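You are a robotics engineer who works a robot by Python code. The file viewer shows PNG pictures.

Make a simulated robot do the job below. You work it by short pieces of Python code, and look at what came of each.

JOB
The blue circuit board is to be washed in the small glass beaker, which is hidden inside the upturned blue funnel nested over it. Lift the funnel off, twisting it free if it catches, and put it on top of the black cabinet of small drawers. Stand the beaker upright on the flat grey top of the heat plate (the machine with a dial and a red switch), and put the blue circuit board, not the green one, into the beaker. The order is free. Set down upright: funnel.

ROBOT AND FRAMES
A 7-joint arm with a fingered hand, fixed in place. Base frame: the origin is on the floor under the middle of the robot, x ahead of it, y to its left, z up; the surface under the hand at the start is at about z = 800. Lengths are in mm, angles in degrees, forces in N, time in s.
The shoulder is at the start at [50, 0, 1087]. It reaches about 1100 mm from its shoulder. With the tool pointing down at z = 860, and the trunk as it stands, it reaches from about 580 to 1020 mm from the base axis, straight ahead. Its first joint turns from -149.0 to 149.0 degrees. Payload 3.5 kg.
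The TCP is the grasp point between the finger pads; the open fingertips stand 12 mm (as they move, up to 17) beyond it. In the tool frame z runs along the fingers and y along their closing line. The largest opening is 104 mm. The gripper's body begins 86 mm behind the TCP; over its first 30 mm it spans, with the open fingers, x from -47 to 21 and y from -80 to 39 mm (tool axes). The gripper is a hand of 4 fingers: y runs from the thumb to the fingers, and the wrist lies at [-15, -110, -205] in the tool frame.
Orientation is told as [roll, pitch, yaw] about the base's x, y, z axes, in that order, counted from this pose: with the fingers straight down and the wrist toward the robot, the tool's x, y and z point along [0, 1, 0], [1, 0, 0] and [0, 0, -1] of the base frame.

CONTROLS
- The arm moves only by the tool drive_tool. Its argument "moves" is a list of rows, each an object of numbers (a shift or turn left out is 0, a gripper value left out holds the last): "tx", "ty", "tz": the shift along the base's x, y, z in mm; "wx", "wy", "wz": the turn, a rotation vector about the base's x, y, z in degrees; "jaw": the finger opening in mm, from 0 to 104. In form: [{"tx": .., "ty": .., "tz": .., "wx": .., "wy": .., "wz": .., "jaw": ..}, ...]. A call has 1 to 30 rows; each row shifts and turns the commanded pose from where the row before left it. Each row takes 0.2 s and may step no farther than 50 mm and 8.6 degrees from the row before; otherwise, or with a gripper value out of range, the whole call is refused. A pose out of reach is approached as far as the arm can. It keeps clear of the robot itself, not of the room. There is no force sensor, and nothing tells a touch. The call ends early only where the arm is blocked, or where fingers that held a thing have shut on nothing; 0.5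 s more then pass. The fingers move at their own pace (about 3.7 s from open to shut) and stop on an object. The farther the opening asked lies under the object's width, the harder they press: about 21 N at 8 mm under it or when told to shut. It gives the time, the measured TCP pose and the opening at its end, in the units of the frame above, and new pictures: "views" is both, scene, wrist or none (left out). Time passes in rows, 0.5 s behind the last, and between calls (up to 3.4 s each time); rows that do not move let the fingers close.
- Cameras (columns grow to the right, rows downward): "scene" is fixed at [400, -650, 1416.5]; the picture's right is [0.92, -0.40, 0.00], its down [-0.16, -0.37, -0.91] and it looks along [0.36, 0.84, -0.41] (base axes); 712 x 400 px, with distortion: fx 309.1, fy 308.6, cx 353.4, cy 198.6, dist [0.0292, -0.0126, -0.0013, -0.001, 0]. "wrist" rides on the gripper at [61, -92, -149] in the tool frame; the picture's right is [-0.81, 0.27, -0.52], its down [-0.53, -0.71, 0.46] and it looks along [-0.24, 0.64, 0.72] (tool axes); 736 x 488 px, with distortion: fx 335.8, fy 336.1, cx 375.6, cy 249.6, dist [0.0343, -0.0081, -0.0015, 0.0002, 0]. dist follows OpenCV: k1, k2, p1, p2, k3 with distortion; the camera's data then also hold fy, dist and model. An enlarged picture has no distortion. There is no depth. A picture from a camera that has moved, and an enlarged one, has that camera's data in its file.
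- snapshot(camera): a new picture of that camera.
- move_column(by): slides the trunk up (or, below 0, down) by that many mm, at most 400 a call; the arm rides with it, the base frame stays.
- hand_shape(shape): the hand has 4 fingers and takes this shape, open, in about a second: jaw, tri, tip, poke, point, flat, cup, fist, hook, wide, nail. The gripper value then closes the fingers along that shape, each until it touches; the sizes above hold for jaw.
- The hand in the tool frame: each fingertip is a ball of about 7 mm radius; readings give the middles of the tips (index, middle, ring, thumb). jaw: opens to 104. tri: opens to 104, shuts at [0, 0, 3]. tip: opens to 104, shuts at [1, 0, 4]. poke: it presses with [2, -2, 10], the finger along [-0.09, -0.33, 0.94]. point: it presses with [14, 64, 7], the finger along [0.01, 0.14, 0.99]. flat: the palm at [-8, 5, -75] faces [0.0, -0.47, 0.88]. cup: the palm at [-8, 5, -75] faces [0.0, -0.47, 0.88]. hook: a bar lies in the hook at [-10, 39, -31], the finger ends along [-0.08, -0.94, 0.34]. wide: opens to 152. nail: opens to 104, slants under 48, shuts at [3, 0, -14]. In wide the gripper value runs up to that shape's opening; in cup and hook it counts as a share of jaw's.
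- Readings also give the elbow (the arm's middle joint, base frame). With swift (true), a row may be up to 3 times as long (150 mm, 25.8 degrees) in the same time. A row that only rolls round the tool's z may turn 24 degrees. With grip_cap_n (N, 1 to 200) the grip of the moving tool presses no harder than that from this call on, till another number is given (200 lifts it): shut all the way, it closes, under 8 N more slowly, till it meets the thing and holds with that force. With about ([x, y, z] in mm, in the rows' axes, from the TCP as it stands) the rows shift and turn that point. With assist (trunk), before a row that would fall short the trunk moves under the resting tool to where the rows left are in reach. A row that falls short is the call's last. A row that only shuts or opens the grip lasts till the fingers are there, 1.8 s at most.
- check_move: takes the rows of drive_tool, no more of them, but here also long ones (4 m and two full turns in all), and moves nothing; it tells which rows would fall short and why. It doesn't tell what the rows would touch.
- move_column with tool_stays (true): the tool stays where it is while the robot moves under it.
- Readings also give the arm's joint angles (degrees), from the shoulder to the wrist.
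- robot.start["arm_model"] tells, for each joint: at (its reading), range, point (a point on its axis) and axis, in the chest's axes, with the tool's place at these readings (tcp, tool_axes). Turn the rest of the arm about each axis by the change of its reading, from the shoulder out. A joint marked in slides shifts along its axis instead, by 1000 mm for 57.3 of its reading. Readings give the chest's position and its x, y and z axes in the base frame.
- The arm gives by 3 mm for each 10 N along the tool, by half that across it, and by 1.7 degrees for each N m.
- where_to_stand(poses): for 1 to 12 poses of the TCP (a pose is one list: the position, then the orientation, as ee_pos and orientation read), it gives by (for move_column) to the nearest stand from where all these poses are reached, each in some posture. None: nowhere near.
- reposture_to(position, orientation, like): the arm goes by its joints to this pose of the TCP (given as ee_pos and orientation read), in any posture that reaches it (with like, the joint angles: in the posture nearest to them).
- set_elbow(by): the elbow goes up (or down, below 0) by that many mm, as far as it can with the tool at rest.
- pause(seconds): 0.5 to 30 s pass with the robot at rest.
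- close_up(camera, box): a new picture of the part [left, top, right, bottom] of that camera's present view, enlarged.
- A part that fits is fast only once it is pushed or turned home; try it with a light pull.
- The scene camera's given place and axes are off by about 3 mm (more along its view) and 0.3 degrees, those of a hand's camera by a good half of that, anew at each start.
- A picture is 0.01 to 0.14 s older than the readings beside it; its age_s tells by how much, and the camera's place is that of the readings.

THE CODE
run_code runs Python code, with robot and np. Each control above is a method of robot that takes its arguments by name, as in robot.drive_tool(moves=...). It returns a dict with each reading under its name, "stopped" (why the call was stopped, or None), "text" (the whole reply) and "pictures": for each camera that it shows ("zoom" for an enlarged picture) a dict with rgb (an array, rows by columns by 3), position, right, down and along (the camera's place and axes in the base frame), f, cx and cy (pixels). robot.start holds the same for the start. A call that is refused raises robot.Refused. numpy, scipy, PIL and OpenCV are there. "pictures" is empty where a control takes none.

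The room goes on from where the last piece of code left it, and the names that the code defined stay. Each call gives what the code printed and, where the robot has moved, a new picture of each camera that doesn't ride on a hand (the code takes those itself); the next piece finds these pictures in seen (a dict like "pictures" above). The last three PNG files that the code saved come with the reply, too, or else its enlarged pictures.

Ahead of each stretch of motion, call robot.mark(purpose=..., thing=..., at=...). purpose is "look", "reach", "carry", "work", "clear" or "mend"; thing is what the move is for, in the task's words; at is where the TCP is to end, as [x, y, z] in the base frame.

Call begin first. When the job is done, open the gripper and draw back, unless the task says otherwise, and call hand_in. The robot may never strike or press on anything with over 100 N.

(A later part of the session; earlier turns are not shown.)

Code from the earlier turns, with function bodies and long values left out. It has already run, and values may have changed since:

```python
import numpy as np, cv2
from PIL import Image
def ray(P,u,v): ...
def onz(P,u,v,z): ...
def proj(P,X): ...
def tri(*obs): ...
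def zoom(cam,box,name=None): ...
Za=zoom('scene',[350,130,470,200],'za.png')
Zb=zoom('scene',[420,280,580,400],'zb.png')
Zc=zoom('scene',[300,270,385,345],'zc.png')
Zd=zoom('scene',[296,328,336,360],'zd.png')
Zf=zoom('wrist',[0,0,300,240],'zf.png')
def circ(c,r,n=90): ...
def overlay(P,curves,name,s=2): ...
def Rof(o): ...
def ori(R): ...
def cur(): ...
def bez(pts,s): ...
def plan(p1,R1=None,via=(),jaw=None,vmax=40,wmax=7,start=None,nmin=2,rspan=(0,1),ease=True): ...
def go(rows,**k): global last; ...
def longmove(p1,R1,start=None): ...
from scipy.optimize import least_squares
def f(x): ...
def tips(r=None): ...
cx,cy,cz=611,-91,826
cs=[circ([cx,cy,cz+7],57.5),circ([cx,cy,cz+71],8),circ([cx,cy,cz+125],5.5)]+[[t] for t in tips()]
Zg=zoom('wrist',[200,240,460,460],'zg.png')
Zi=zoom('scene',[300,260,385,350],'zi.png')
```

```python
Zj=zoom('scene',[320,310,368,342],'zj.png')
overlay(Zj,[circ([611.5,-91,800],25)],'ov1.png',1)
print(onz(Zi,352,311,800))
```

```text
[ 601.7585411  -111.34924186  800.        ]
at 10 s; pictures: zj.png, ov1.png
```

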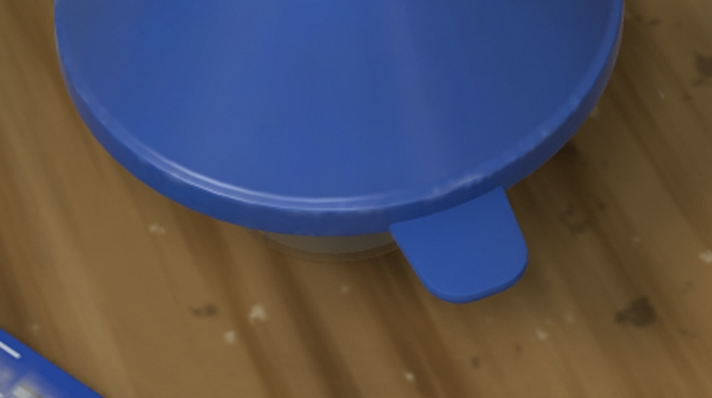

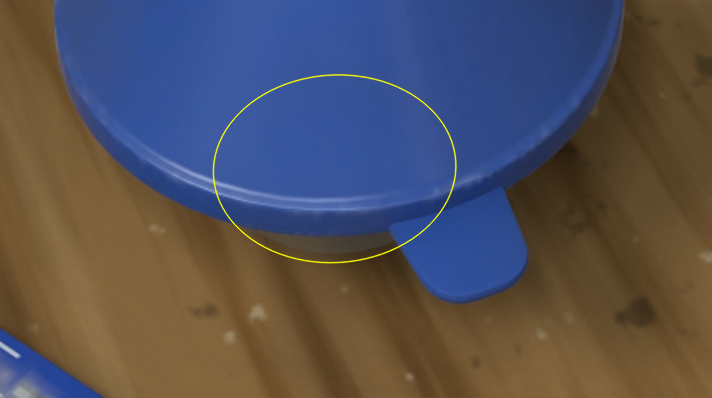

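```python
last=robot.move_column(by=135); print(last['text'])
Zg3=zoom('wrist',[200,240,460,460],'zg.png')
Zi=zoom('scene',[300,200,385,290],'zi.png')
Zj=zoom('scene',[320,290,368,335],'zj.png')
```

```text
clock: 12.1
ee_pos: [609.9, -90.1, 1072.1]
orientation: [-0.1, -7.7, -7.2]
width: 10.9
shape: tri
fingertips: [[9.2, 11.2, 3.7], [-10.5, 10.1, 3.1], [-25.7, -4.5, -65.3], [1.4, -14.3, 2.8]]
joint angles: [11.7, 95.4, 0.9, 0.9, 4.1, -50.7, -5.8]
elbow: [374.2, -68.4, 1250.7]
trunk travel left (down, up): [-707.0, 3.0]
chest position: [-0.2, 1.5, 1219.4]
chest axes: [[1.0, 0.0, 0.0005], [0.0, 1.0, -0.0002], [-0.0005, 0.0002, 1.0]]
at 12 s; pictures: scene, zg.png, zi.png, zj.png
```

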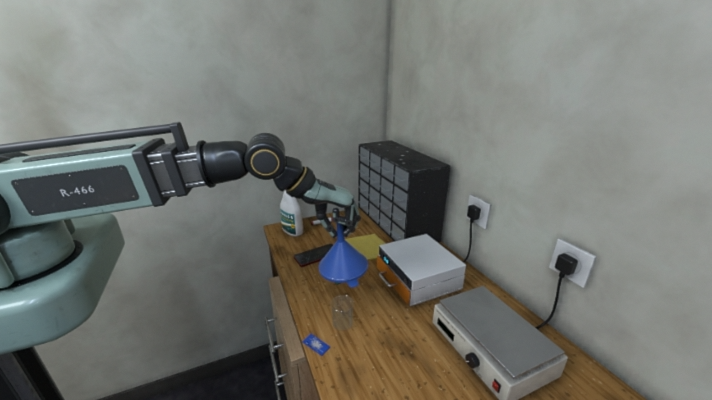

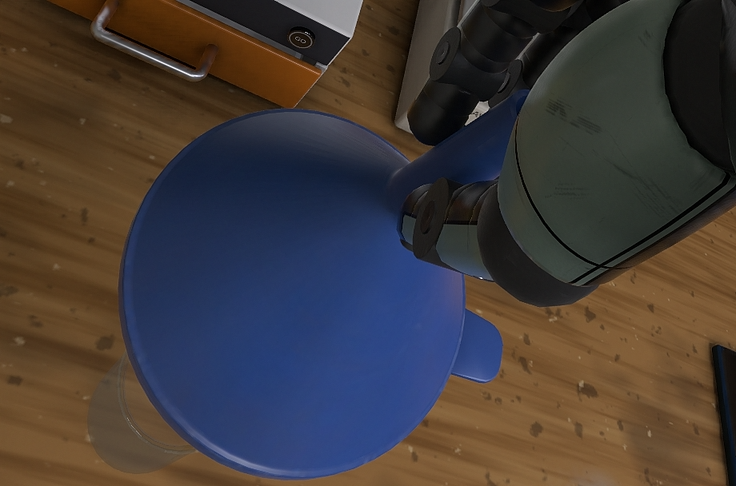

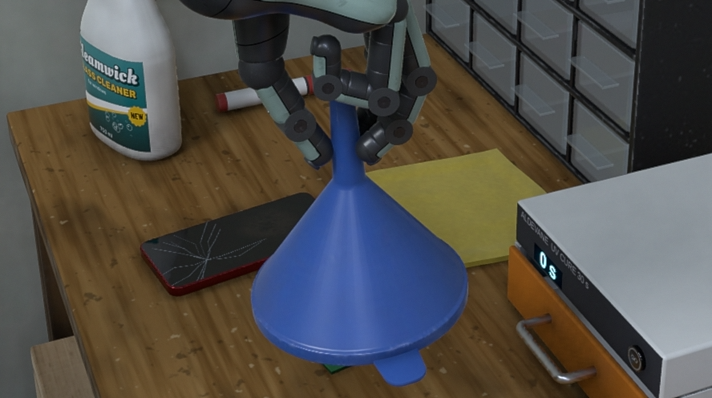

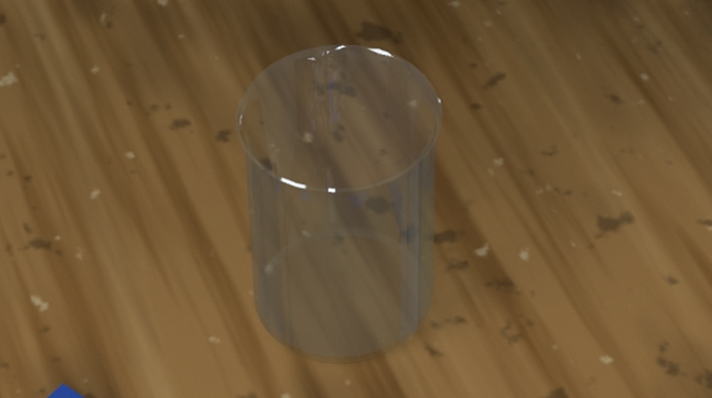

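```python
Zbk=Zj
def circ3(c,ax,r,n=120):
    ax=np.array(ax)/np.linalg.norm(ax); a=np.cross(ax,[0,1,0]);a/=np.linalg.norm(a);b=np.cross(ax,a)
    t=np.linspace(0,2*np.pi,n); return np.array(c)+r*np.outer(np.cos(t),a)+r*np.outer(np.sin(t),b)
def onpl(P,u,v,c,ax):
    o,d=ray(P,u,v); return o+d*((c-o)@ax)/(d@ax)
def fitfun(obs,pts,x0):
    # obs: (P,[(u,v)],h,r) ; pts: (P,(u,v),h)
    def f(x):
        ax=np.array([x[3],x[4],1]);ax/=np.linalg.norm(ax);e=[]
        for P,L,h,r in obs:
            c=x[:3]+h*ax
            e+=[np.linalg.norm(onpl(P,*p,c,ax)-c)-r for p in L]
        for P,p,h in pts:
            o,d=ray(P,*p); v=x[:3]+h*ax-o; e+=list(v-d*(v@d))
        T=tips(); g=(T[3]*2+T[0]+T[1])/4; v=g-x[:3]; e+=list(2*(v-ax*(v@ax)))
        return e
    s=least_squares(f,x0,x_scale=[1,1,1,.01,.01]);x=s.x;ax=np.array([x[3],x[4],1]);ax/=np.linalg.norm(ax)
    print(x[:3].round(1),ax.round(3),np.round(s.fun,1)); return x[:3],ax
c,ax=fitfun([(Zg3,[(290,109),(200,135),(145,200),(120,290),(140,380),(210,455),(300,479),(400,437),(455,360),(465,290),(370,130)],4,57.5),
  (Zi,[(251,293),(468,283)],4,57.5),(Zi,[(340,364),(290,354),(262,333),(440,335)],0,57.3)],[(Zi,(350,179),71)],[615,-92,975,0,0])
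def funcurves(c,ax): return [circ3(c,ax,57.3),circ3(c+7*ax,ax,57.3),circ3(c+71*ax,ax,8),circ3(c+124*ax,ax,5.5)]
overlay(Zg3,funcurves(c,ax),'ov1.png',1);overlay(Zi,funcurves(c,ax),'ov2.png',1)
def fb(x):
    e=[np.linalg.norm(onz(Zbk,*p,x[2])[:2]-x[:2])-x[3] for p in [(237,122),(442,110),(340,44),(335,192),(290,184),(385,53),(275,62),(410,168)]]
    e+=[np.linalg.norm(onz(Zbk,*p,799)[:2]-x[:2])-x[4] for p in [(254,300),(433,292),(345,363),(290,350),(400,345)]]
    return e
s=least_squares(fb,[612,-91,870,26,24]);print(s.x,s.fun.round(1))
x=s.x
overlay(Zbk,[circ([x[0],x[1],x[2]],x[3]),circ([x[0],x[1],799],x[4]),circ([x[0],x[1],850],x[4])],'ov3.png',1)
print([onz(Zg3,*p,799).round(1) for p in [(88,420),(100,460),(135,473),(97,385)]])
```

```text
[616.8 -91.3 976.7] [-0.086  0.018  0.996] [ 0.3  0.9  0.1  0.9  1.1  0.7  0.7 -0.2  0.8  0.7  0.3  0.2  0.5 -0.1
  0.1 -0.1  0.5 -2.   0.8  0.1 -0.6  0.1 -0.1]
[612.83212111 -89.23642808 864.84562086  28.80653392  26.02864525] [-0.1  0.1  0.4  0.2  0.1 -0.6  0.2 -0.4 -0.2  0.2  0.2 -0.2 -0. ]
[array([600.6, -66.2, 799. ]), array([587. , -77.8, 799. ]), array([585.4, -94.4, 799. ]), array([615.2, -63.8, 799. ])]
at 12 s; pictures: ov1.png, ov2.png, ov3.png
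```

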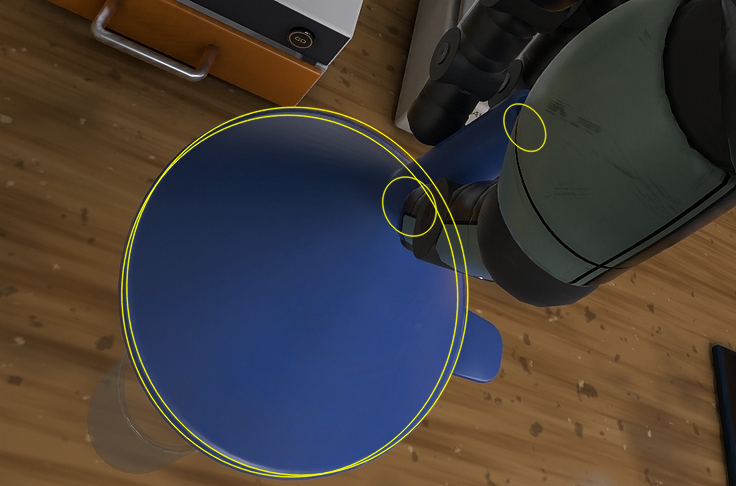

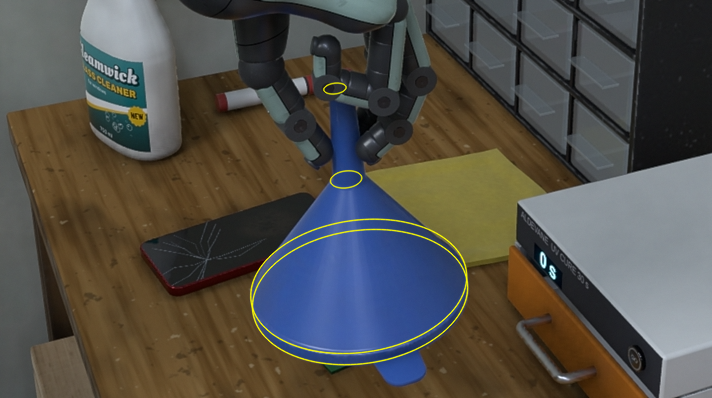

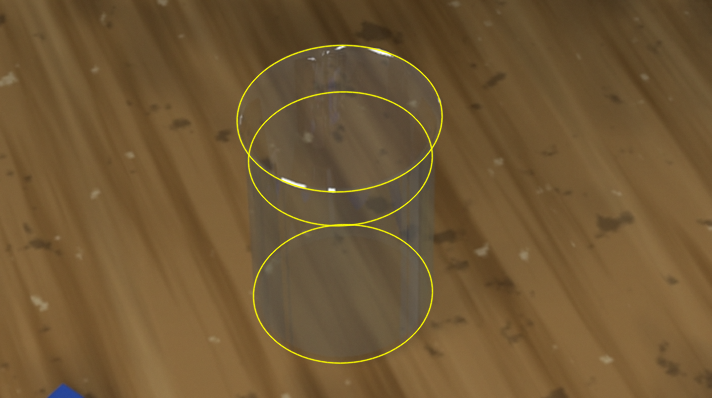

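```python
robot.mark(purpose='carry',thing='blue funnel',at=[1001,214,1192])
rows=plan([1000,214,1211],Rof([0.5,-4.5,8]),via=[[690,-30,1220],[930,160,1270]],vmax=32)
print(len(rows),robot.check_move(moves=rows)['text'])
p=cur()[0]+np.cumsum([[r['tx'],r['ty'],r['tz']] for r in rows],0);print(p.round())
```

```text
20 every row is in reach
fingertips at the last pose, as now bent (base frame): [[1009.0, 224.0, 1210.0], [1010.0, 205.0, 1210.0], [993.0, 187.0, 1276.0], [985.0, 213.0, 1208.0]]
[[ 613.  -88. 1077.]
 [ 622.  -81. 1092.]
 [ 639.  -68. 1114.]
 [ 658.  -54. 1134.]
 [ 678.  -38. 1152.]
 [ 699.  -21. 1167.]
 [ 721.   -4. 1181.]
 [ 744.   13. 1193.]
 [ 766.   31. 1204.]
 [ 790.   49. 1213.]
 [ 814.   68. 1221.]
 [ 837.   87. 1227.]
 [ 862.  106. 1231.]
 [ 886.  125. 1234.]
 [ 910.  144. 1235.]
 [ 935.  163. 1234.]
 [ 959.  182. 1230.]
 [ 982.  200. 1222.]
 [ 996.  211. 1214.]
 [1000.  214. 1211.]]
at 12 s; pictures: scene
```

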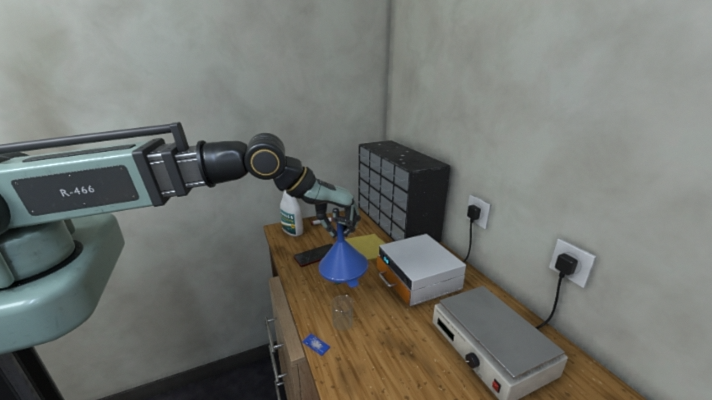

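```python
r=go(rows)
Zg3=zoom('wrist',[150,200,500,488],'zg.png')
Zi=zoom('scene',[370,110,460,180],'zi.png')
```

```text
20 rows; clock: 17.0
ee_pos: [999.8, 215.0, 1212.0]
orientation: [0.1, -5.1, 7.6]
width: 9.1
shape: tri
fingertips: [[9.2, 9.9, 3.7], [-10.5, 10.1, 3.1], [-25.7, -4.5, -65.3], [-0.4, -14.7, 3.2]]
joint angles: [-12.4, 102.5, 13.3, 13.3, -3.5, -60.5, 5.3]
elbow: [778.2, 161.6, 1386.0]
joints allow a turn about the tool's z of: [20.0, -20.0]
trunk travel left (down, up): [-707.0, 3.0]
chest position: [0.1, 0.1, 1220.2]
chest axes: [[1.0, 0.0, -0.0001], [0.0, 1.0, -0.0007], [0.0001, 0.0007, 1.0]]
at 17 s; pictures: scene, zg.png, zi.png
```

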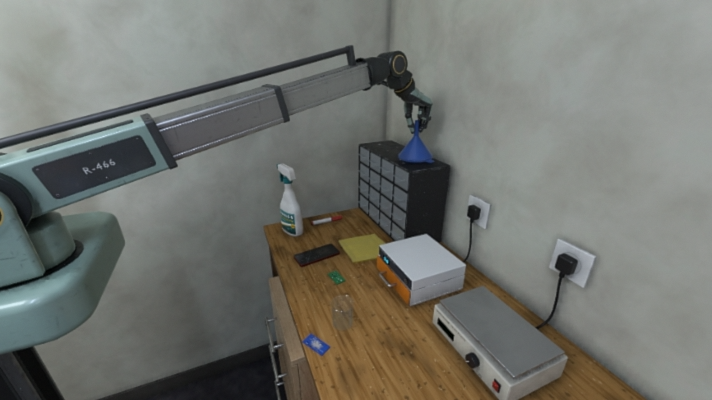

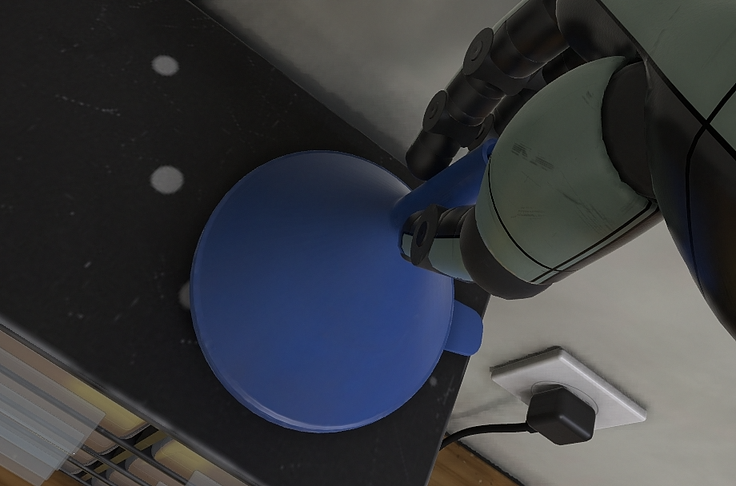

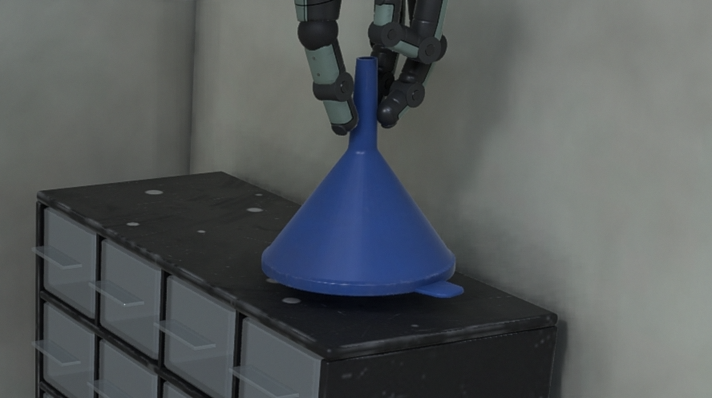

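```python
c,ax=fitfun([(Zg3,[(320,150),(250,172),(205,230),(190,290),(205,355),(255,413),(320,432),(390,412),(440,355),(454,295),(390,173)],4,57.9),
  (Zi,[(261,262),(456,262)],4,57.5),(Zi,[(360,296),(300,290)],0,57.3)],[(Zi,(363,148),71),(Zi,(366,59),124)],[1004,215,1116,0,0])
print('spots',tri((Zg3,167,180),(Za,314,145.5)),tri((Zg3,165,65),(Za,342,123.5)),tri((Zg3,167,180),(Zf,268,214)))
print('edges',[onz(Zg3,*p,1096).round() for p in [(0,318),(245,480),(430,480),(488,300),(190,0),(400,162)]])
```

```text
[1004.1  212.8 1115. ] [-0.054  0.005  0.999] [ 0.6  0.8  0.3  1.3  1.2  1.2  0.5  0.1  0.3  0.7 -0.3 -1.4  2.2  0.6
 -0.5 -2.4  1.4 -1.  -2.4  1.7  0.1 -2.4  1.9 -0.1]
spots (array([1006.2,  295.2, 1096.8]), [1.4, 1.4]) (array([1052.6,  334.6, 1096.3]), [1.4, 1.4]) (array([1004.3,  295.7, 1097.6]), [0.2, 0.2])
edges [array([ 932.,  303., 1096.]), array([ 930.,  200., 1096.]), array([ 964.,  128., 1096.]), array([1053.,  129., 1096.]), array([1093.,  354., 1096.]), array([1091.,  209., 1096.])]
at 17 s; pictures: none, as the robot has not moved
```

```python
rows=[dict(tz=-4,tx=0.3),dict(tz=-6,tx=0.7),dict(tz=-4.5,tx=0.7),dict(tz=-3,tx=0.8,wy=0.3),dict(tz=-1.5,tx=0.8,wy=0.2)]
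print(robot.check_move(moves=rows)['text'])
r=go(rows)
Zg4=zoom('wrist',[150,200,500,488],'zg.png')
Zi=zoom('scene',[370,110,460,180],'zi.png')
```

```text
every row is in reach
fingertips at the last pose, as now bent (base frame): [[1011.0, 224.0, 1190.0], [1014.0, 205.0, 1191.0], [997.0, 187.0, 1257.0], [989.0, 212.0, 1189.0]]
5 rows; clock: 18.6
ee_pos: [1002.1, 215.1, 1194.4]
orientation: [0.2, -4.6, 8.2]
width: 10.7
shape: tri
fingertips: [[8.7, 10.0, 3.3], [-10.5, 10.1, 3.1], [-25.7, -4.5, -65.3], [0.3, -13.2, 3.4]]
joint angles: [-12.2, 101.4, 13.3, 13.3, -2.7, -59.8, 4.6]
elbow: [782.0, 158.5, 1369.8]
joints allow a turn about the tool's z of: [20.0, -10.0]
trunk travel left (down, up): [-707.0, 3.0]
chest position: [-0.3, -0.1, 1220.3]
chest axes: [[1.0, 0.0, 0.0003], [0.0, 1.0, -0.0006], [-0.0003, 0.0006, 1.0]]
at 19 s; pictures: scene, zg.png, zi.png
```

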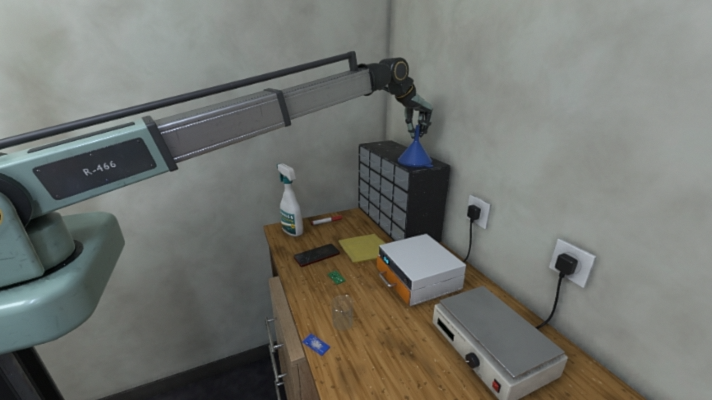

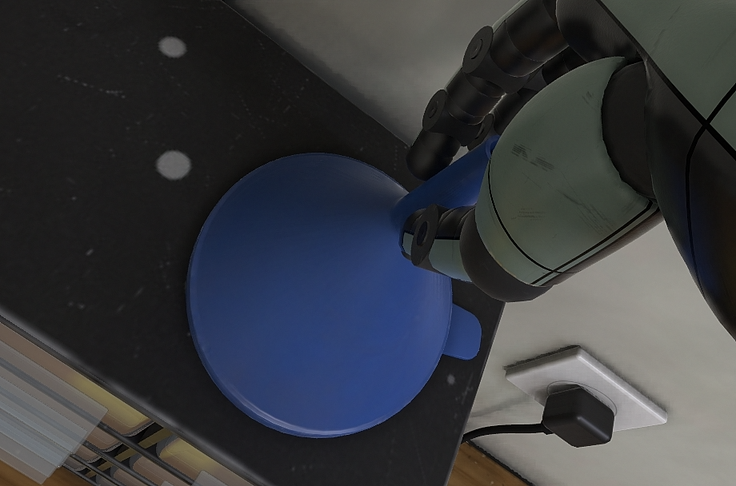

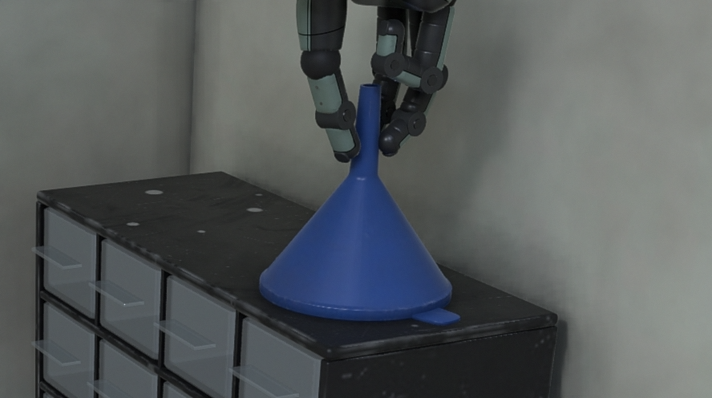

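```python
robot.mark(purpose='clear',thing='blue funnel',at=[975,207,1258])
rows=[dict(jaw=46)]+plan([975,207,1258],Rof([0,-14,6]),via=[[998,214,1235],[996,214,1256]],jaw=60,vmax=22,rspan=(0,0.7))
t=robot.check_move(moves=rows)['text'];print(t)
print((cur()[0]+np.cumsum([[r.get('tx',0),r.get('ty',0),r.get('tz',0)] for r in rows],0)).round())
if t.startswith('every'):
    r=go(rows)
Zi=zoom('scene',[370,100,460,180],'zi.png')
# ring finger hinge heights from the earlier picture
Zt=zoom('scene',[305,250,385,320]); Rt=Rof([0,-7.9,-7.1]); pt=np.array([610.2,-89.6,923.2])
for p in [(333,179),(403,175)]:
    print((onpl(Zt,*p,pt+Rt@[-34,0,0],Rt[:,0])-pt)@Rt)
```

```text
every row is in reach
fingertips at the last pose, as now bent (base frame): [[985.0, 216.0, 1256.0], [987.0, 197.0, 1256.0], [958.0, 179.0, 1319.0], [963.0, 205.0, 1251.0]]
[[1002.  215. 1194.]
 [1002.  215. 1199.]
 [1000.  215. 1211.]
 [ 997.  214. 1232.]
 [ 989.  212. 1251.]
 [ 979.  208. 1257.]
 [ 975.  207. 1258.]]
7 rows; clock: 21.9
ee_pos: [975.5, 206.1, 1255.8]
orientation: [0.2, -13.8, 5.7]
width: 58.5
shape: tri
fingertips: [[8.7, 37.7, 4.7], [-9.2, 36.9, 4.4], [-25.1, -6.7, -56.7], [0.2, -37.3, 2.5]]
joint angles: [-12.7, 104.9, 12.0, 12.0, -6.4, -54.4, 8.2]
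elbow: [728.0, 151.7, 1404.8]
joints allow a turn about the tool's z of: [50.0, -50.0]
trunk travel left (down, up): [-707.0, 3.0]
chest position: [0.0, -0.0, 1220.2]
chest axes: [[1.0, 0.0, 0.0], [0.0, 1.0, -0.0007], [0.0, 0.0007, 1.0]]
[-34.          -2.41417497 -38.31068108]
[-34.          25.65174715 -29.76688993]
at 22 s; pictures: scene, zi.png
```

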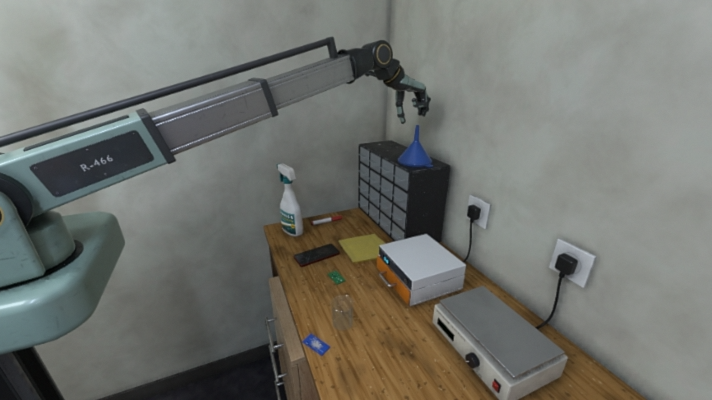

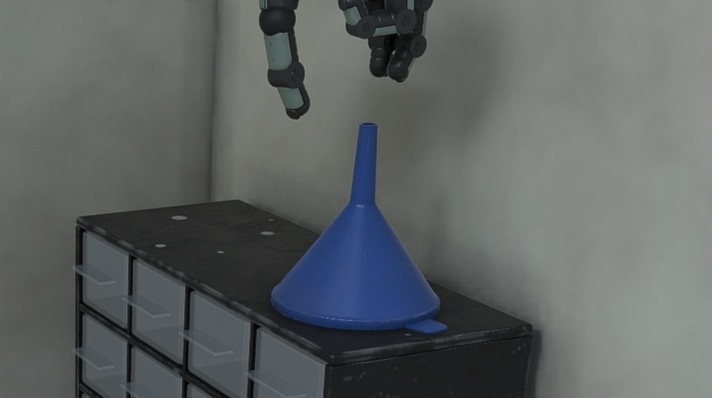

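```python
robot.mark(purpose='reach',thing='small glass beaker',at=[611.5,-89.7,850])
rows=plan([611.3,-89.7,897],Rof([0,-1.5,-8]),via=[[760,70,1275],[611,-90,1120]],jaw=80,vmax=46)
t=robot.check_move(moves=rows)['text'];print(t)
if t.startswith('every'):
    r=go(rows,views='wrist')
    W2=r['pictures']['wrist']; Image.fromarray(W2['rgb']).save('w2.png')
Zg=zoom('wrist',[220,270,440,440],'zg.png')
Zi=zoom('scene',[300,265,385,340],'zi.png')
```

```text
every row is in reach
fingertips at the last pose, as now bent (base frame): [[649.0, -86.0, 895.0], [647.0, -104.0, 895.0], [599.0, -114.0, 954.0], [574.0, -85.0, 894.0]]
17 rows; clock: 26.2
ee_pos: [610.9, -89.6, 899.8]
orientation: [0.2, -1.5, -7.8]
width: 80.1
shape: tri
fingertips: [[9.0, 46.9, 4.3], [-9.1, 46.5, 3.9], [-25.1, -6.7, -56.7], [-0.2, -47.9, 2.7]]
joint angles: [11.5, 75.3, 2.0, 2.0, 4.2, -36.8, -6.2]
elbow: [402.6, -72.1, 1126.3]
joints allow a turn about the tool's z of: [170.0, -170.0]
trunk travel left (down, up): [-707.0, 3.0]
chest position: [-0.1, -0.1, 1219.3]
chest axes: [[1.0, 0.0, 0.0005], [0.0, 1.0, -0.0003], [-0.0005, 0.0003, 1.0]]
at 26 s; pictures: scene, w2.png, zg.png, zi.png
```

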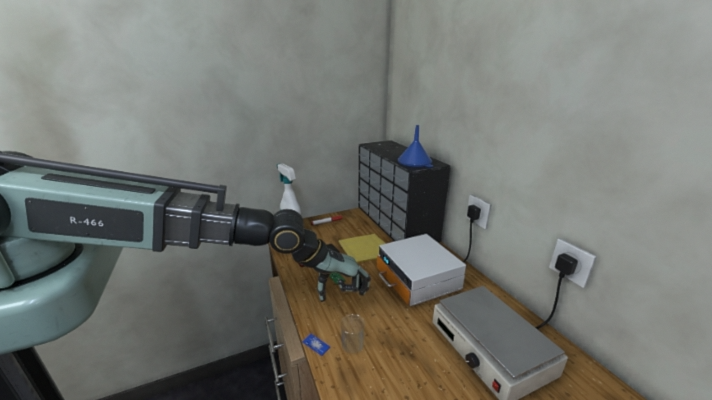

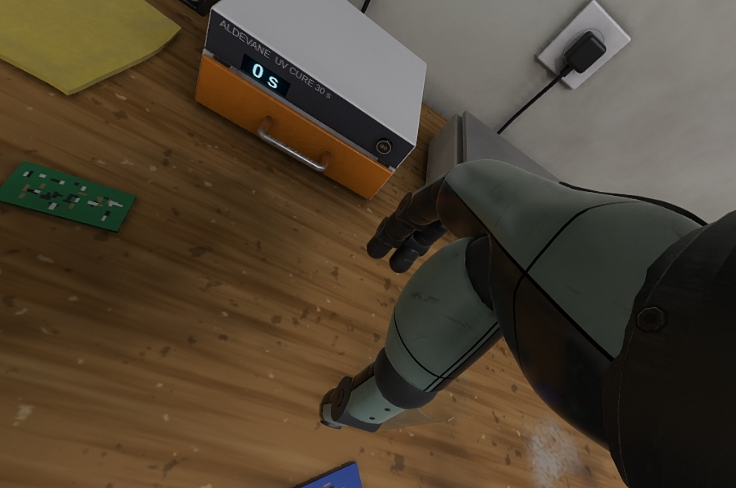

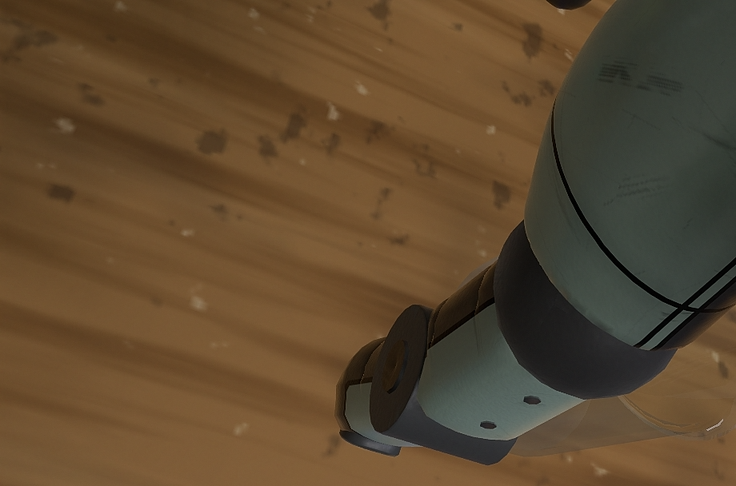

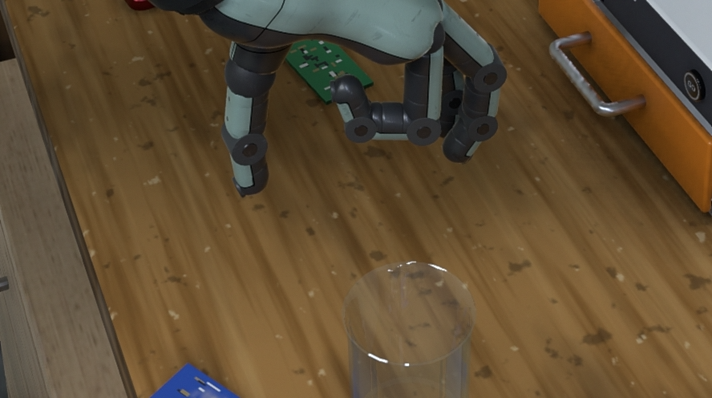

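```python
Zbk=zoom('scene',[328,308,378,356],'zj.png')
Zg=zoom('wrist',[340,350,500,460],'zg.png')
Zall=zoom('scene',[240,120,600,400],'z1.png')
```

```text
at 26 s; pictures: zj.png, zg.png, z1.png
```

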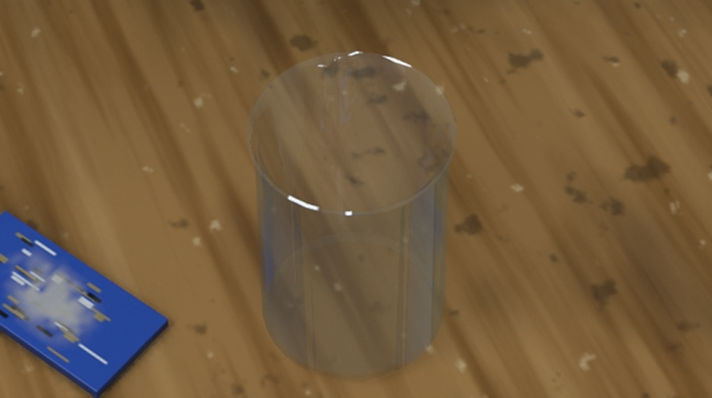

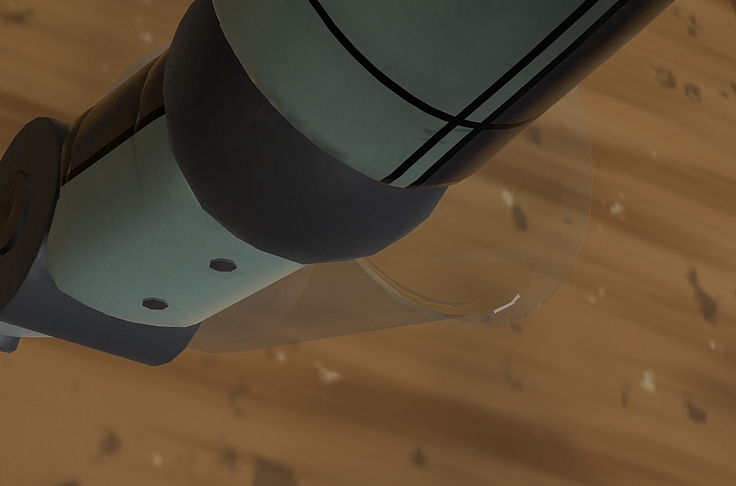

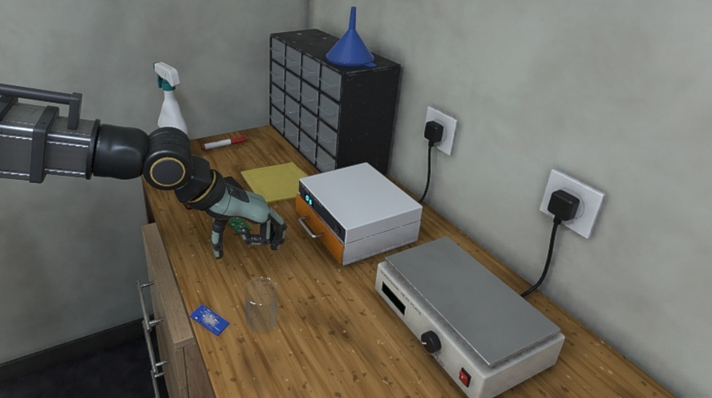

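```python
def fb(x):
    e=[np.linalg.norm(onz(Zbk,*p,x[2])[:2]-x[:2])-x[3] for p in [(247,132),(458,132),(355,51),(349,215),(302,206),(398,60),(290,67),(425,190)]]
    e+=[np.linalg.norm(onz(Zbk,*p,799)[:2]-x[:2])-x[4] for p in [(262,305),(445,305),(354,381),(300,367),(410,364)]]
    return e
s=least_squares(fb,[612,-150,865,28,26]);print(s.x,s.fun.round(1))
x=s.x
def bcurves(x,y,z0=799): return [circ([x,y,z0+66],28.8),circ([x,y,z0],26)]
overlay(Zbk,bcurves(x[0],x[1]),'ov1.png',1)
overlay(Zg,bcurves(x[0]-1.5,x[1]),'ov2.png',1)
s2=least_squares(lambda y:[np.linalg.norm(onz(Zg,*p,865)[:2]-y)-28.8 for p in [(592,180),(580,258),(545,305),(490,324),(400,300),(582,105)]],x[:2]);print(s2.x,s2.fun.round(1))
Zbw=zoom('wrist',[270,430,390,488],'zh.png')
```

```text
[ 610.69211356 -159.86832454  864.57762274   29.00127902   26.14234258] [ 0.   0.1  0.1  0.1  0.3 -0.2  0.1 -0.5 -0.3  0.3  0.  -0.   0. ]
[ 609.5891614  -165.33449906] [-0.1  0.3  0.  -0.5  0.3  0. ]
at 26 s; pictures: ov1.png, ov2.png, zh.png
```

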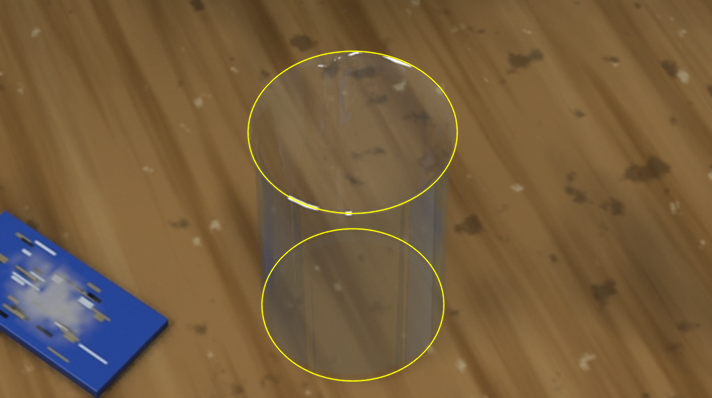

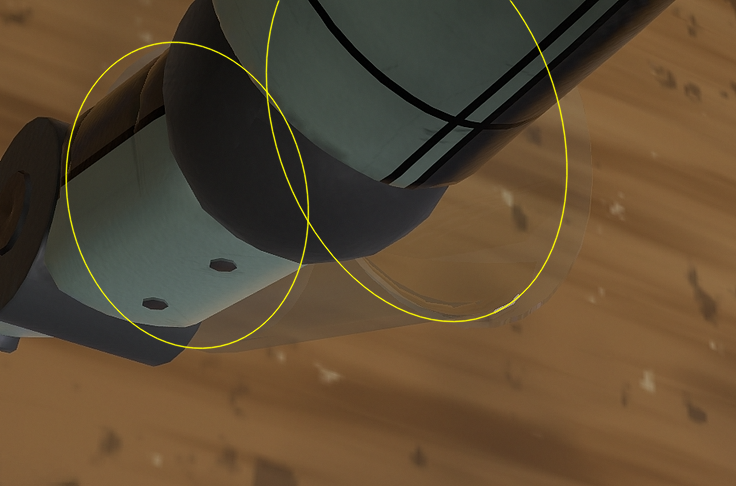

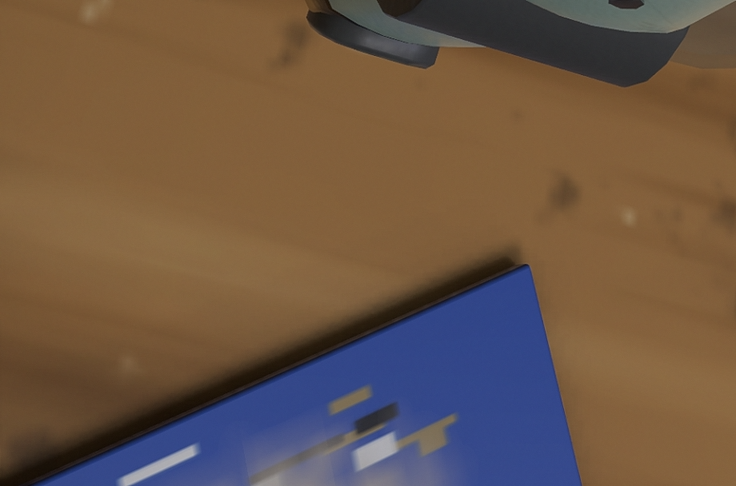

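```python
def fj(x):
    e=[np.linalg.norm(onz(Zbk,*p,x[2])[:2]-x[:2])-x[3] for p in [(247,132),(458,132),(355,51),(349,215),(302,206),(398,60),(290,67),(425,190)]]
    e+=[np.linalg.norm(onz(Zg,*p,x[2])[:2]-x[:2])-x[3] for p in [(592,180),(580,258),(545,305),(490,324),(400,300),(582,105)]]
    return e
s=least_squares(fj,[610,-162,867,28.8]);print(s.x,s.fun.round(1))
print('board corner',tri((Zbw,528,265),(Zd,535,233)),onz(Zbw,528,265,802.5),onz(Zbw,35,485,802.5))
Zh=zoom('wrist',[0,150,150,245],'zh.png')
print(Zh['position'],W2['position'],Zh['age_s'])
print(robot.snapshot(camera='wrist')['text'])
```

```text
[ 609.05878575 -162.62270356  867.77753403   28.90506245] [-0.5  0.4  0.2 -0.1 -0.  -0.  -0.2 -0.3 -0.2  0.5  0.3 -0.2  0.4 -0.4]
board corner (array([ 558.8, -146.8,  801.3]), [0.8, 0.8]) [ 557.842235   -146.02994075  802.5       ] [529.76857696 -96.4553896  802.5       ]
[ 525.1  -16.6 1046.5] [ 525.1  -16.6 1046.5] 0.029
taken
at 26 s; pictures: zh.png
```

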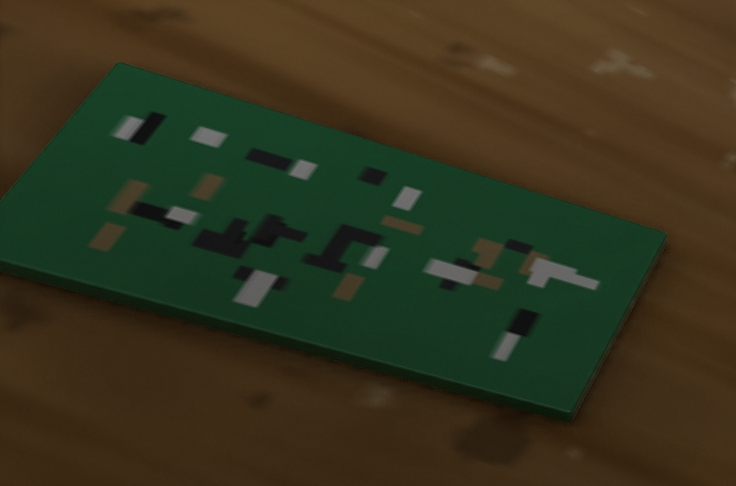

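```python
robot.mark(purpose='reach',thing='small glass beaker',at=[609.3,-161.7,851])
rows=plan([609.3,-161.7,852],Rof([0,-1.5,-14]),via=[[609.3,-155,903],[609.3,-161.7,897]],jaw=78,vmax=24,start=(np.array([611.3,-89.7,898.5]),cur()[1]))
r=go(rows)
Zg=zoom('wrist',[250,220,470,430],'zg.png')
Zi=zoom('scene',[315,290,395,360],'zi.png')
overlay(Zg,bcurves(609.3,-161.7,800.5),'zg.png',1);overlay(Zi,bcurves(610.7,-159.9,799),'zi.png',1)
```

```text
7 rows; clock: 28.1
ee_pos: [608.4, -160.8, 852.7]
orientation: [-0.1, -1.5, -14.2]
width: 78.1
shape: tri
fingertips: [[9.3, 46.4, 4.4], [-8.8, 45.5, 3.6], [-25.1, -7.6, -54.8], [-0.4, -47.0, 4.3]]
joint angles: [18.4, 70.6, 2.7, 2.7, 4.9, -32.2, -7.5]
elbow: [404.5, -118.1, 1088.6]
joints allow a turn about the tool's z of: [170.0, -170.0]
trunk travel left (down, up): [-707.0, 3.0]
chest position: [-0.1, -0.2, 1219.4]
chest axes: [[1.0, 0.0, 0.0005], [0.0, 1.0, -0.0002], [-0.0005, 0.0002, 1.0]]
at 28 s; pictures: scene, zg.png, zi.png
```

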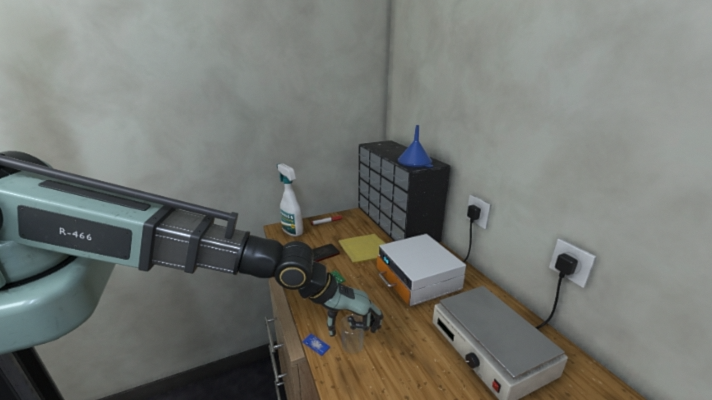

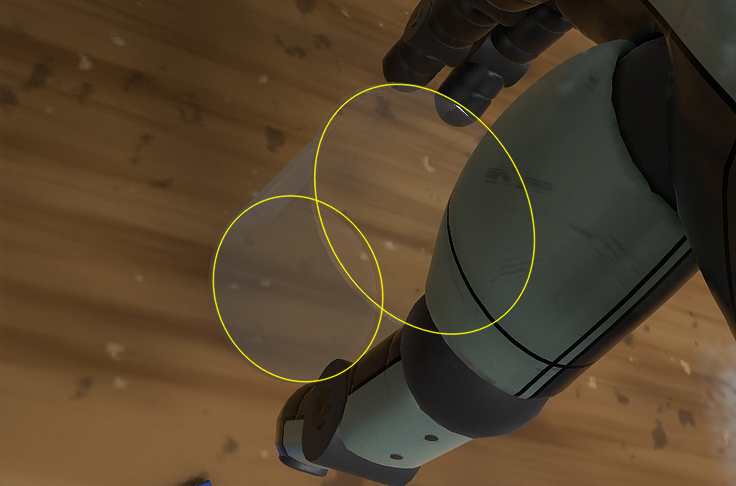

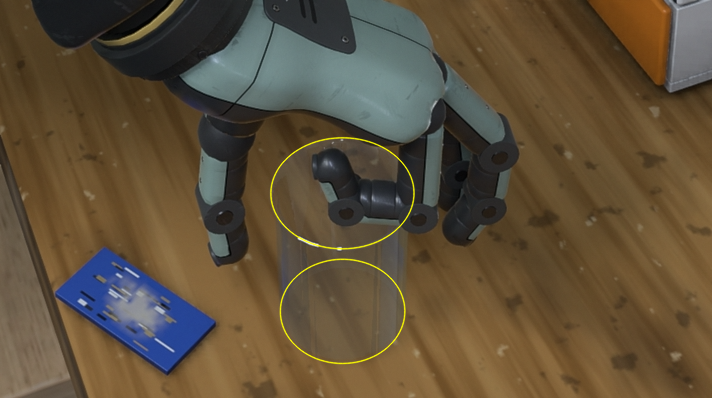

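```python
r=go([dict(jaw=40)],grip_cap_n=8)
Zg=zoom('wrist',[250,220,470,430],'zg.png')
Zi=zoom('scene',[315,290,395,360],'zi.png')
Zbw2=zoom('wrist',[180,400,330,488],'zh.png')
```

```text
1 rows; clock: 29.7
ee_pos: [608.2, -160.8, 852.2]
orientation: [-0.1, -1.5, -14.2]
width: 48.4
shape: tri
fingertips: [[9.1, 30.8, 4.6], [-8.6, 30.4, 4.1], [-25.0, -7.3, -60.8], [0.1, -33.1, 3.6]]
joint angles: [18.4, 70.5, 2.7, 2.7, 4.8, -32.2, -7.4]
elbow: [404.1, -119.4, 1087.9]
joints allow a turn about the tool's z of: [170.0, -170.0]
trunk travel left (down, up): [-707.0, 3.0]
chest position: [-0.0, -0.2, 1219.4]
chest axes: [[1.0, 0.0, 0.0004], [0.0, 1.0, -0.0002], [-0.0004, 0.0002, 1.0]]
at 30 s; pictures: scene, zg.png, zi.png, zh.png
```

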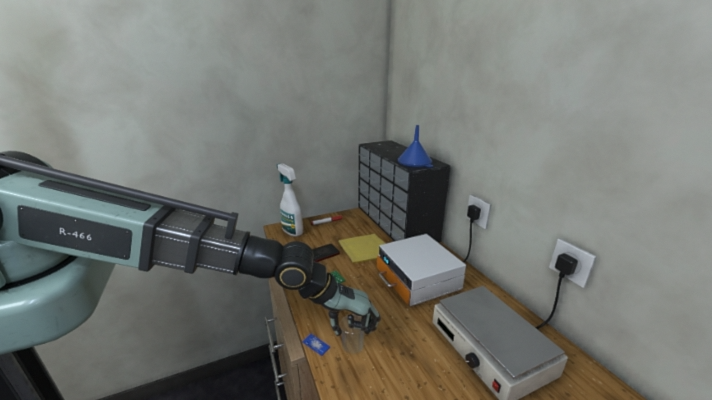

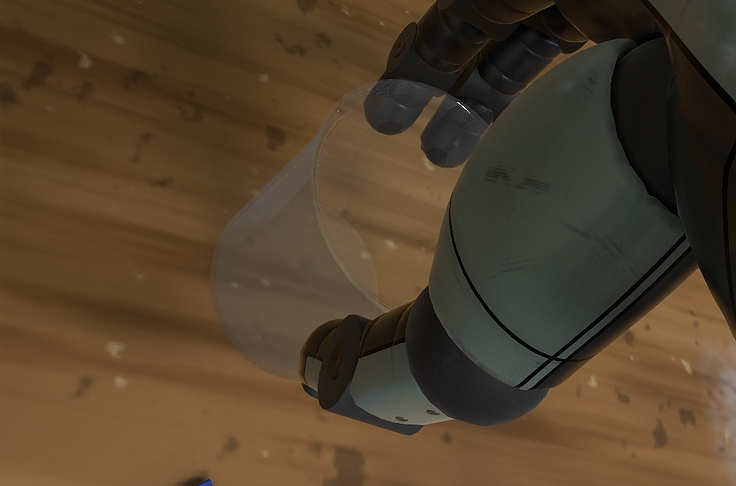

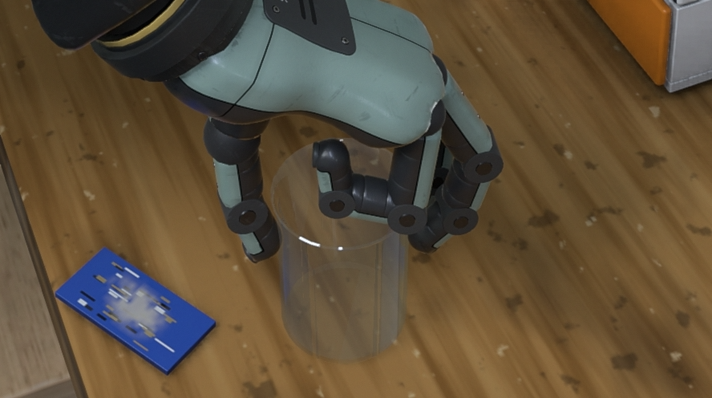

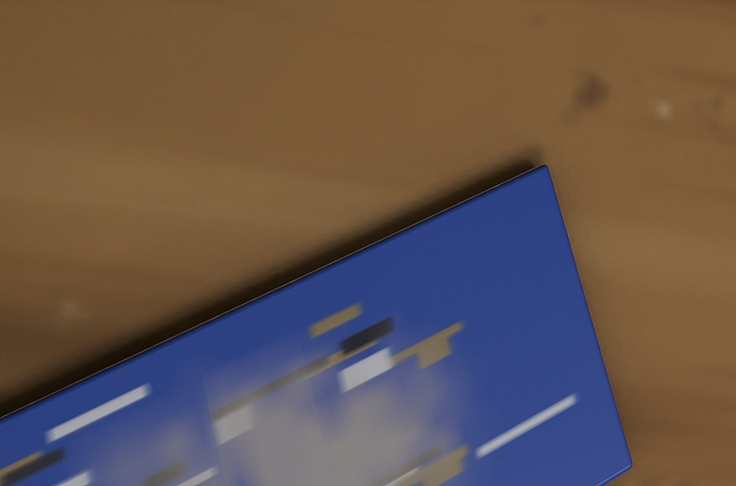

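```python
print('board',tri((Zbw2,547,166),(Zd,535,233)),tri((Zbw2,632,466),(Zd,429,341)),tri((Zbw2,547,166),(Zbw,528,265)))
print([onz(Zbw2,*p,802.5).round(1) for p in [(547,166),(632,466),(0,419)]])
robot.mark(purpose='carry',thing='small glass beaker',at=[895,-297,928])
rows=plan([895,-297,941],Rof([0,-1.5,-19]),via=[[608,-161,1000],[860,-282,1050]],vmax=34)
t=robot.check_move(moves=rows)['text'];print(t)
P=cur()[0]+np.cumsum([[r.get('tx',0),r.get('ty',0),r.get('tz',0)] for r in rows],0);print(P.round())
if t.startswith('every') and P[(P[:,0]>770)&(P[:,0]<865),2].min()>960:
    r=go(rows)
Zg=zoom('wrist',[250,220,470,430],'zg.png')
Zi=zoom('scene',[450,260,550,350],'zi.png')
```

```text
board (array([ 558.7, -145.6,  799.9]), [1.2, 1.2]) (array([ 532.7, -160.3,  800.5]), [1.3, 1.3]) (array([ 556.5, -141.8,  810.5]), [0.3, 0.3])
[array([ 557.2, -144.5,  802.5]), array([ 531.4, -159.2,  802.5]), array([531.6, -98.9, 802.5])]
every row is in reach
fingertips at the last pose, as now bent (base frame): [[928.0, -300.0, 937.0], [922.0, -317.0, 937.0], [880.0, -319.0, 1001.0], [865.0, -288.0, 936.0]]
[[ 608. -161.  859.]
 [ 611. -162.  878.]
 [ 622. -167.  909.]
 [ 640. -176.  935.]
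 [ 662. -187.  956.]
 [ 688. -199.  973.]
 [ 715. -212.  985.]
 [ 743. -226.  994.]
 [ 773. -240.  999.]
 [ 802. -254.  999.]
 [ 832. -268.  995.]
 [ 860. -281.  984.]
 [ 883. -292.  964.]
 [ 893. -296.  947.]
 [ 895. -297.  941.]]
15 rows; clock: 33.4
ee_pos: [895.8, -299.4, 940.2]
orientation: [-0.1, -1.7, -18.9]
width: 48.4
shape: tri
fingertips: [[9.1, 30.8, 4.6], [-8.6, 30.4, 4.1], [-26.4, -4.6, -64.1], [0.1, -33.1, 3.6]]
joint angles: [20.6, 84.3, 11.1, 11.1, 1.4, -45.6, -2.4]
elbow: [689.4, -237.6, 1153.0]
joints allow a turn about the tool's z of: [80.0, -60.0]
trunk travel left (down, up): [-707.0, 3.0]
chest position: [0.1, -0.5, 1219.8]
chest axes: [[1.0, 0.0, 0.0], [0.0, 1.0, 0.0], [0.0, 0.0, 1.0]]
at 33 s; pictures: scene, zg.png, zi.png
```

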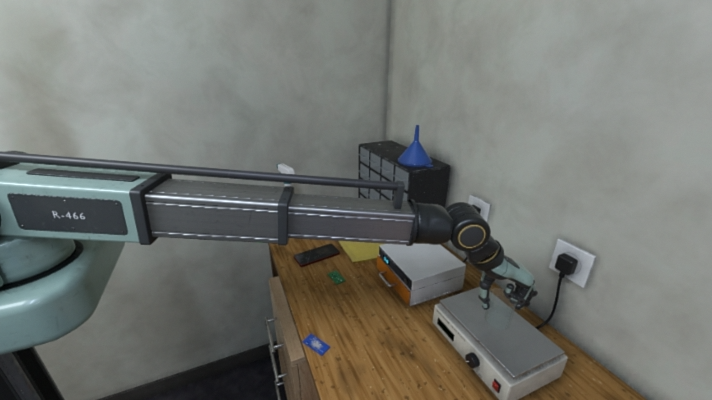

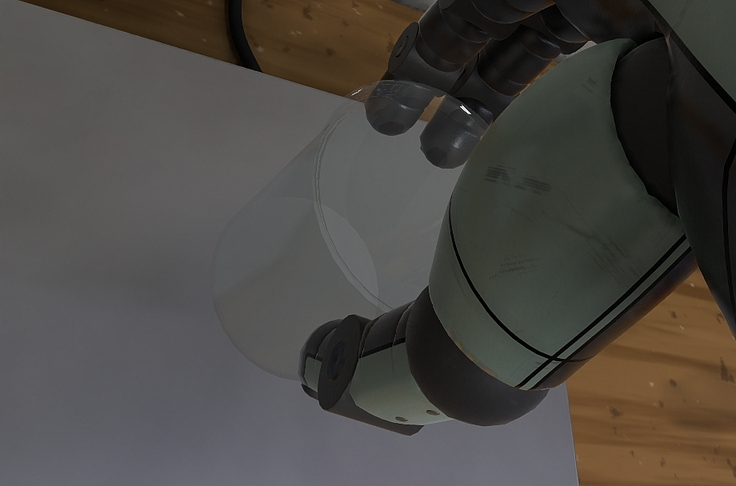

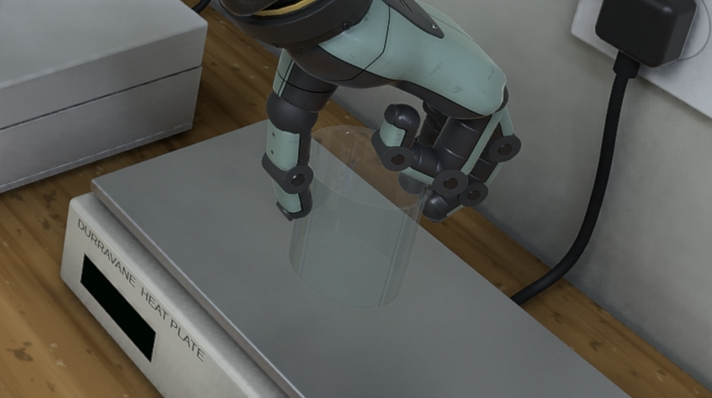

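```python
for z in (872,875,878,881):
    print(z,'wrist',[onz(Zg,*p,z).round(1)[:2] for p in [(40,1),(330,92),(568,395),(578,483)]],'scene',[onz(Zb,*p,z).round(1)[:2] for p in [(302,20),(568,237),(402,322)]])
w=robot.snapshot(camera='wrist');W3=w['pictures']['wrist'];Image.fromarray(W3['rgb']).save('w3.png')
Zk=zoom('wrist',[0,130,260,400],'zk.png')
```

```text
872 wrist [array([ 974. , -215.3]), array([ 972.3, -313.3]), array([ 879.1, -409.1]), array([ 852.1, -408.7])] scene [array([ 975.8, -184.4]), array([ 975.3, -404.4]), array([ 834.5, -404.8])]
875 wrist [array([ 971.9, -215.2]), array([ 970.2, -311.9]), array([ 878.4, -406.3]), array([ 851.7, -405.9])] scene [array([ 972.6, -187. ]), array([ 972.2, -405.8]), array([ 832.2, -406.2])]
878 wrist [array([ 969.8, -215.2]), array([ 968.2, -310.4]), array([ 877.6, -403.5]), array([ 851.4, -403.1])] scene [array([ 969.5, -189.5]), array([ 969. , -407.1]), array([ 829.8, -407.5])]
881 wrist [array([ 967.7, -215.1]), array([ 966.1, -309. ]), array([ 876.8, -400.7]), array([ 851. , -400.3])] scene [array([ 966.3, -192.1]), array([ 965.8, -408.5]), array([ 827.4, -408.9])]
at 33 s; pictures: w3.png, zk.png
```

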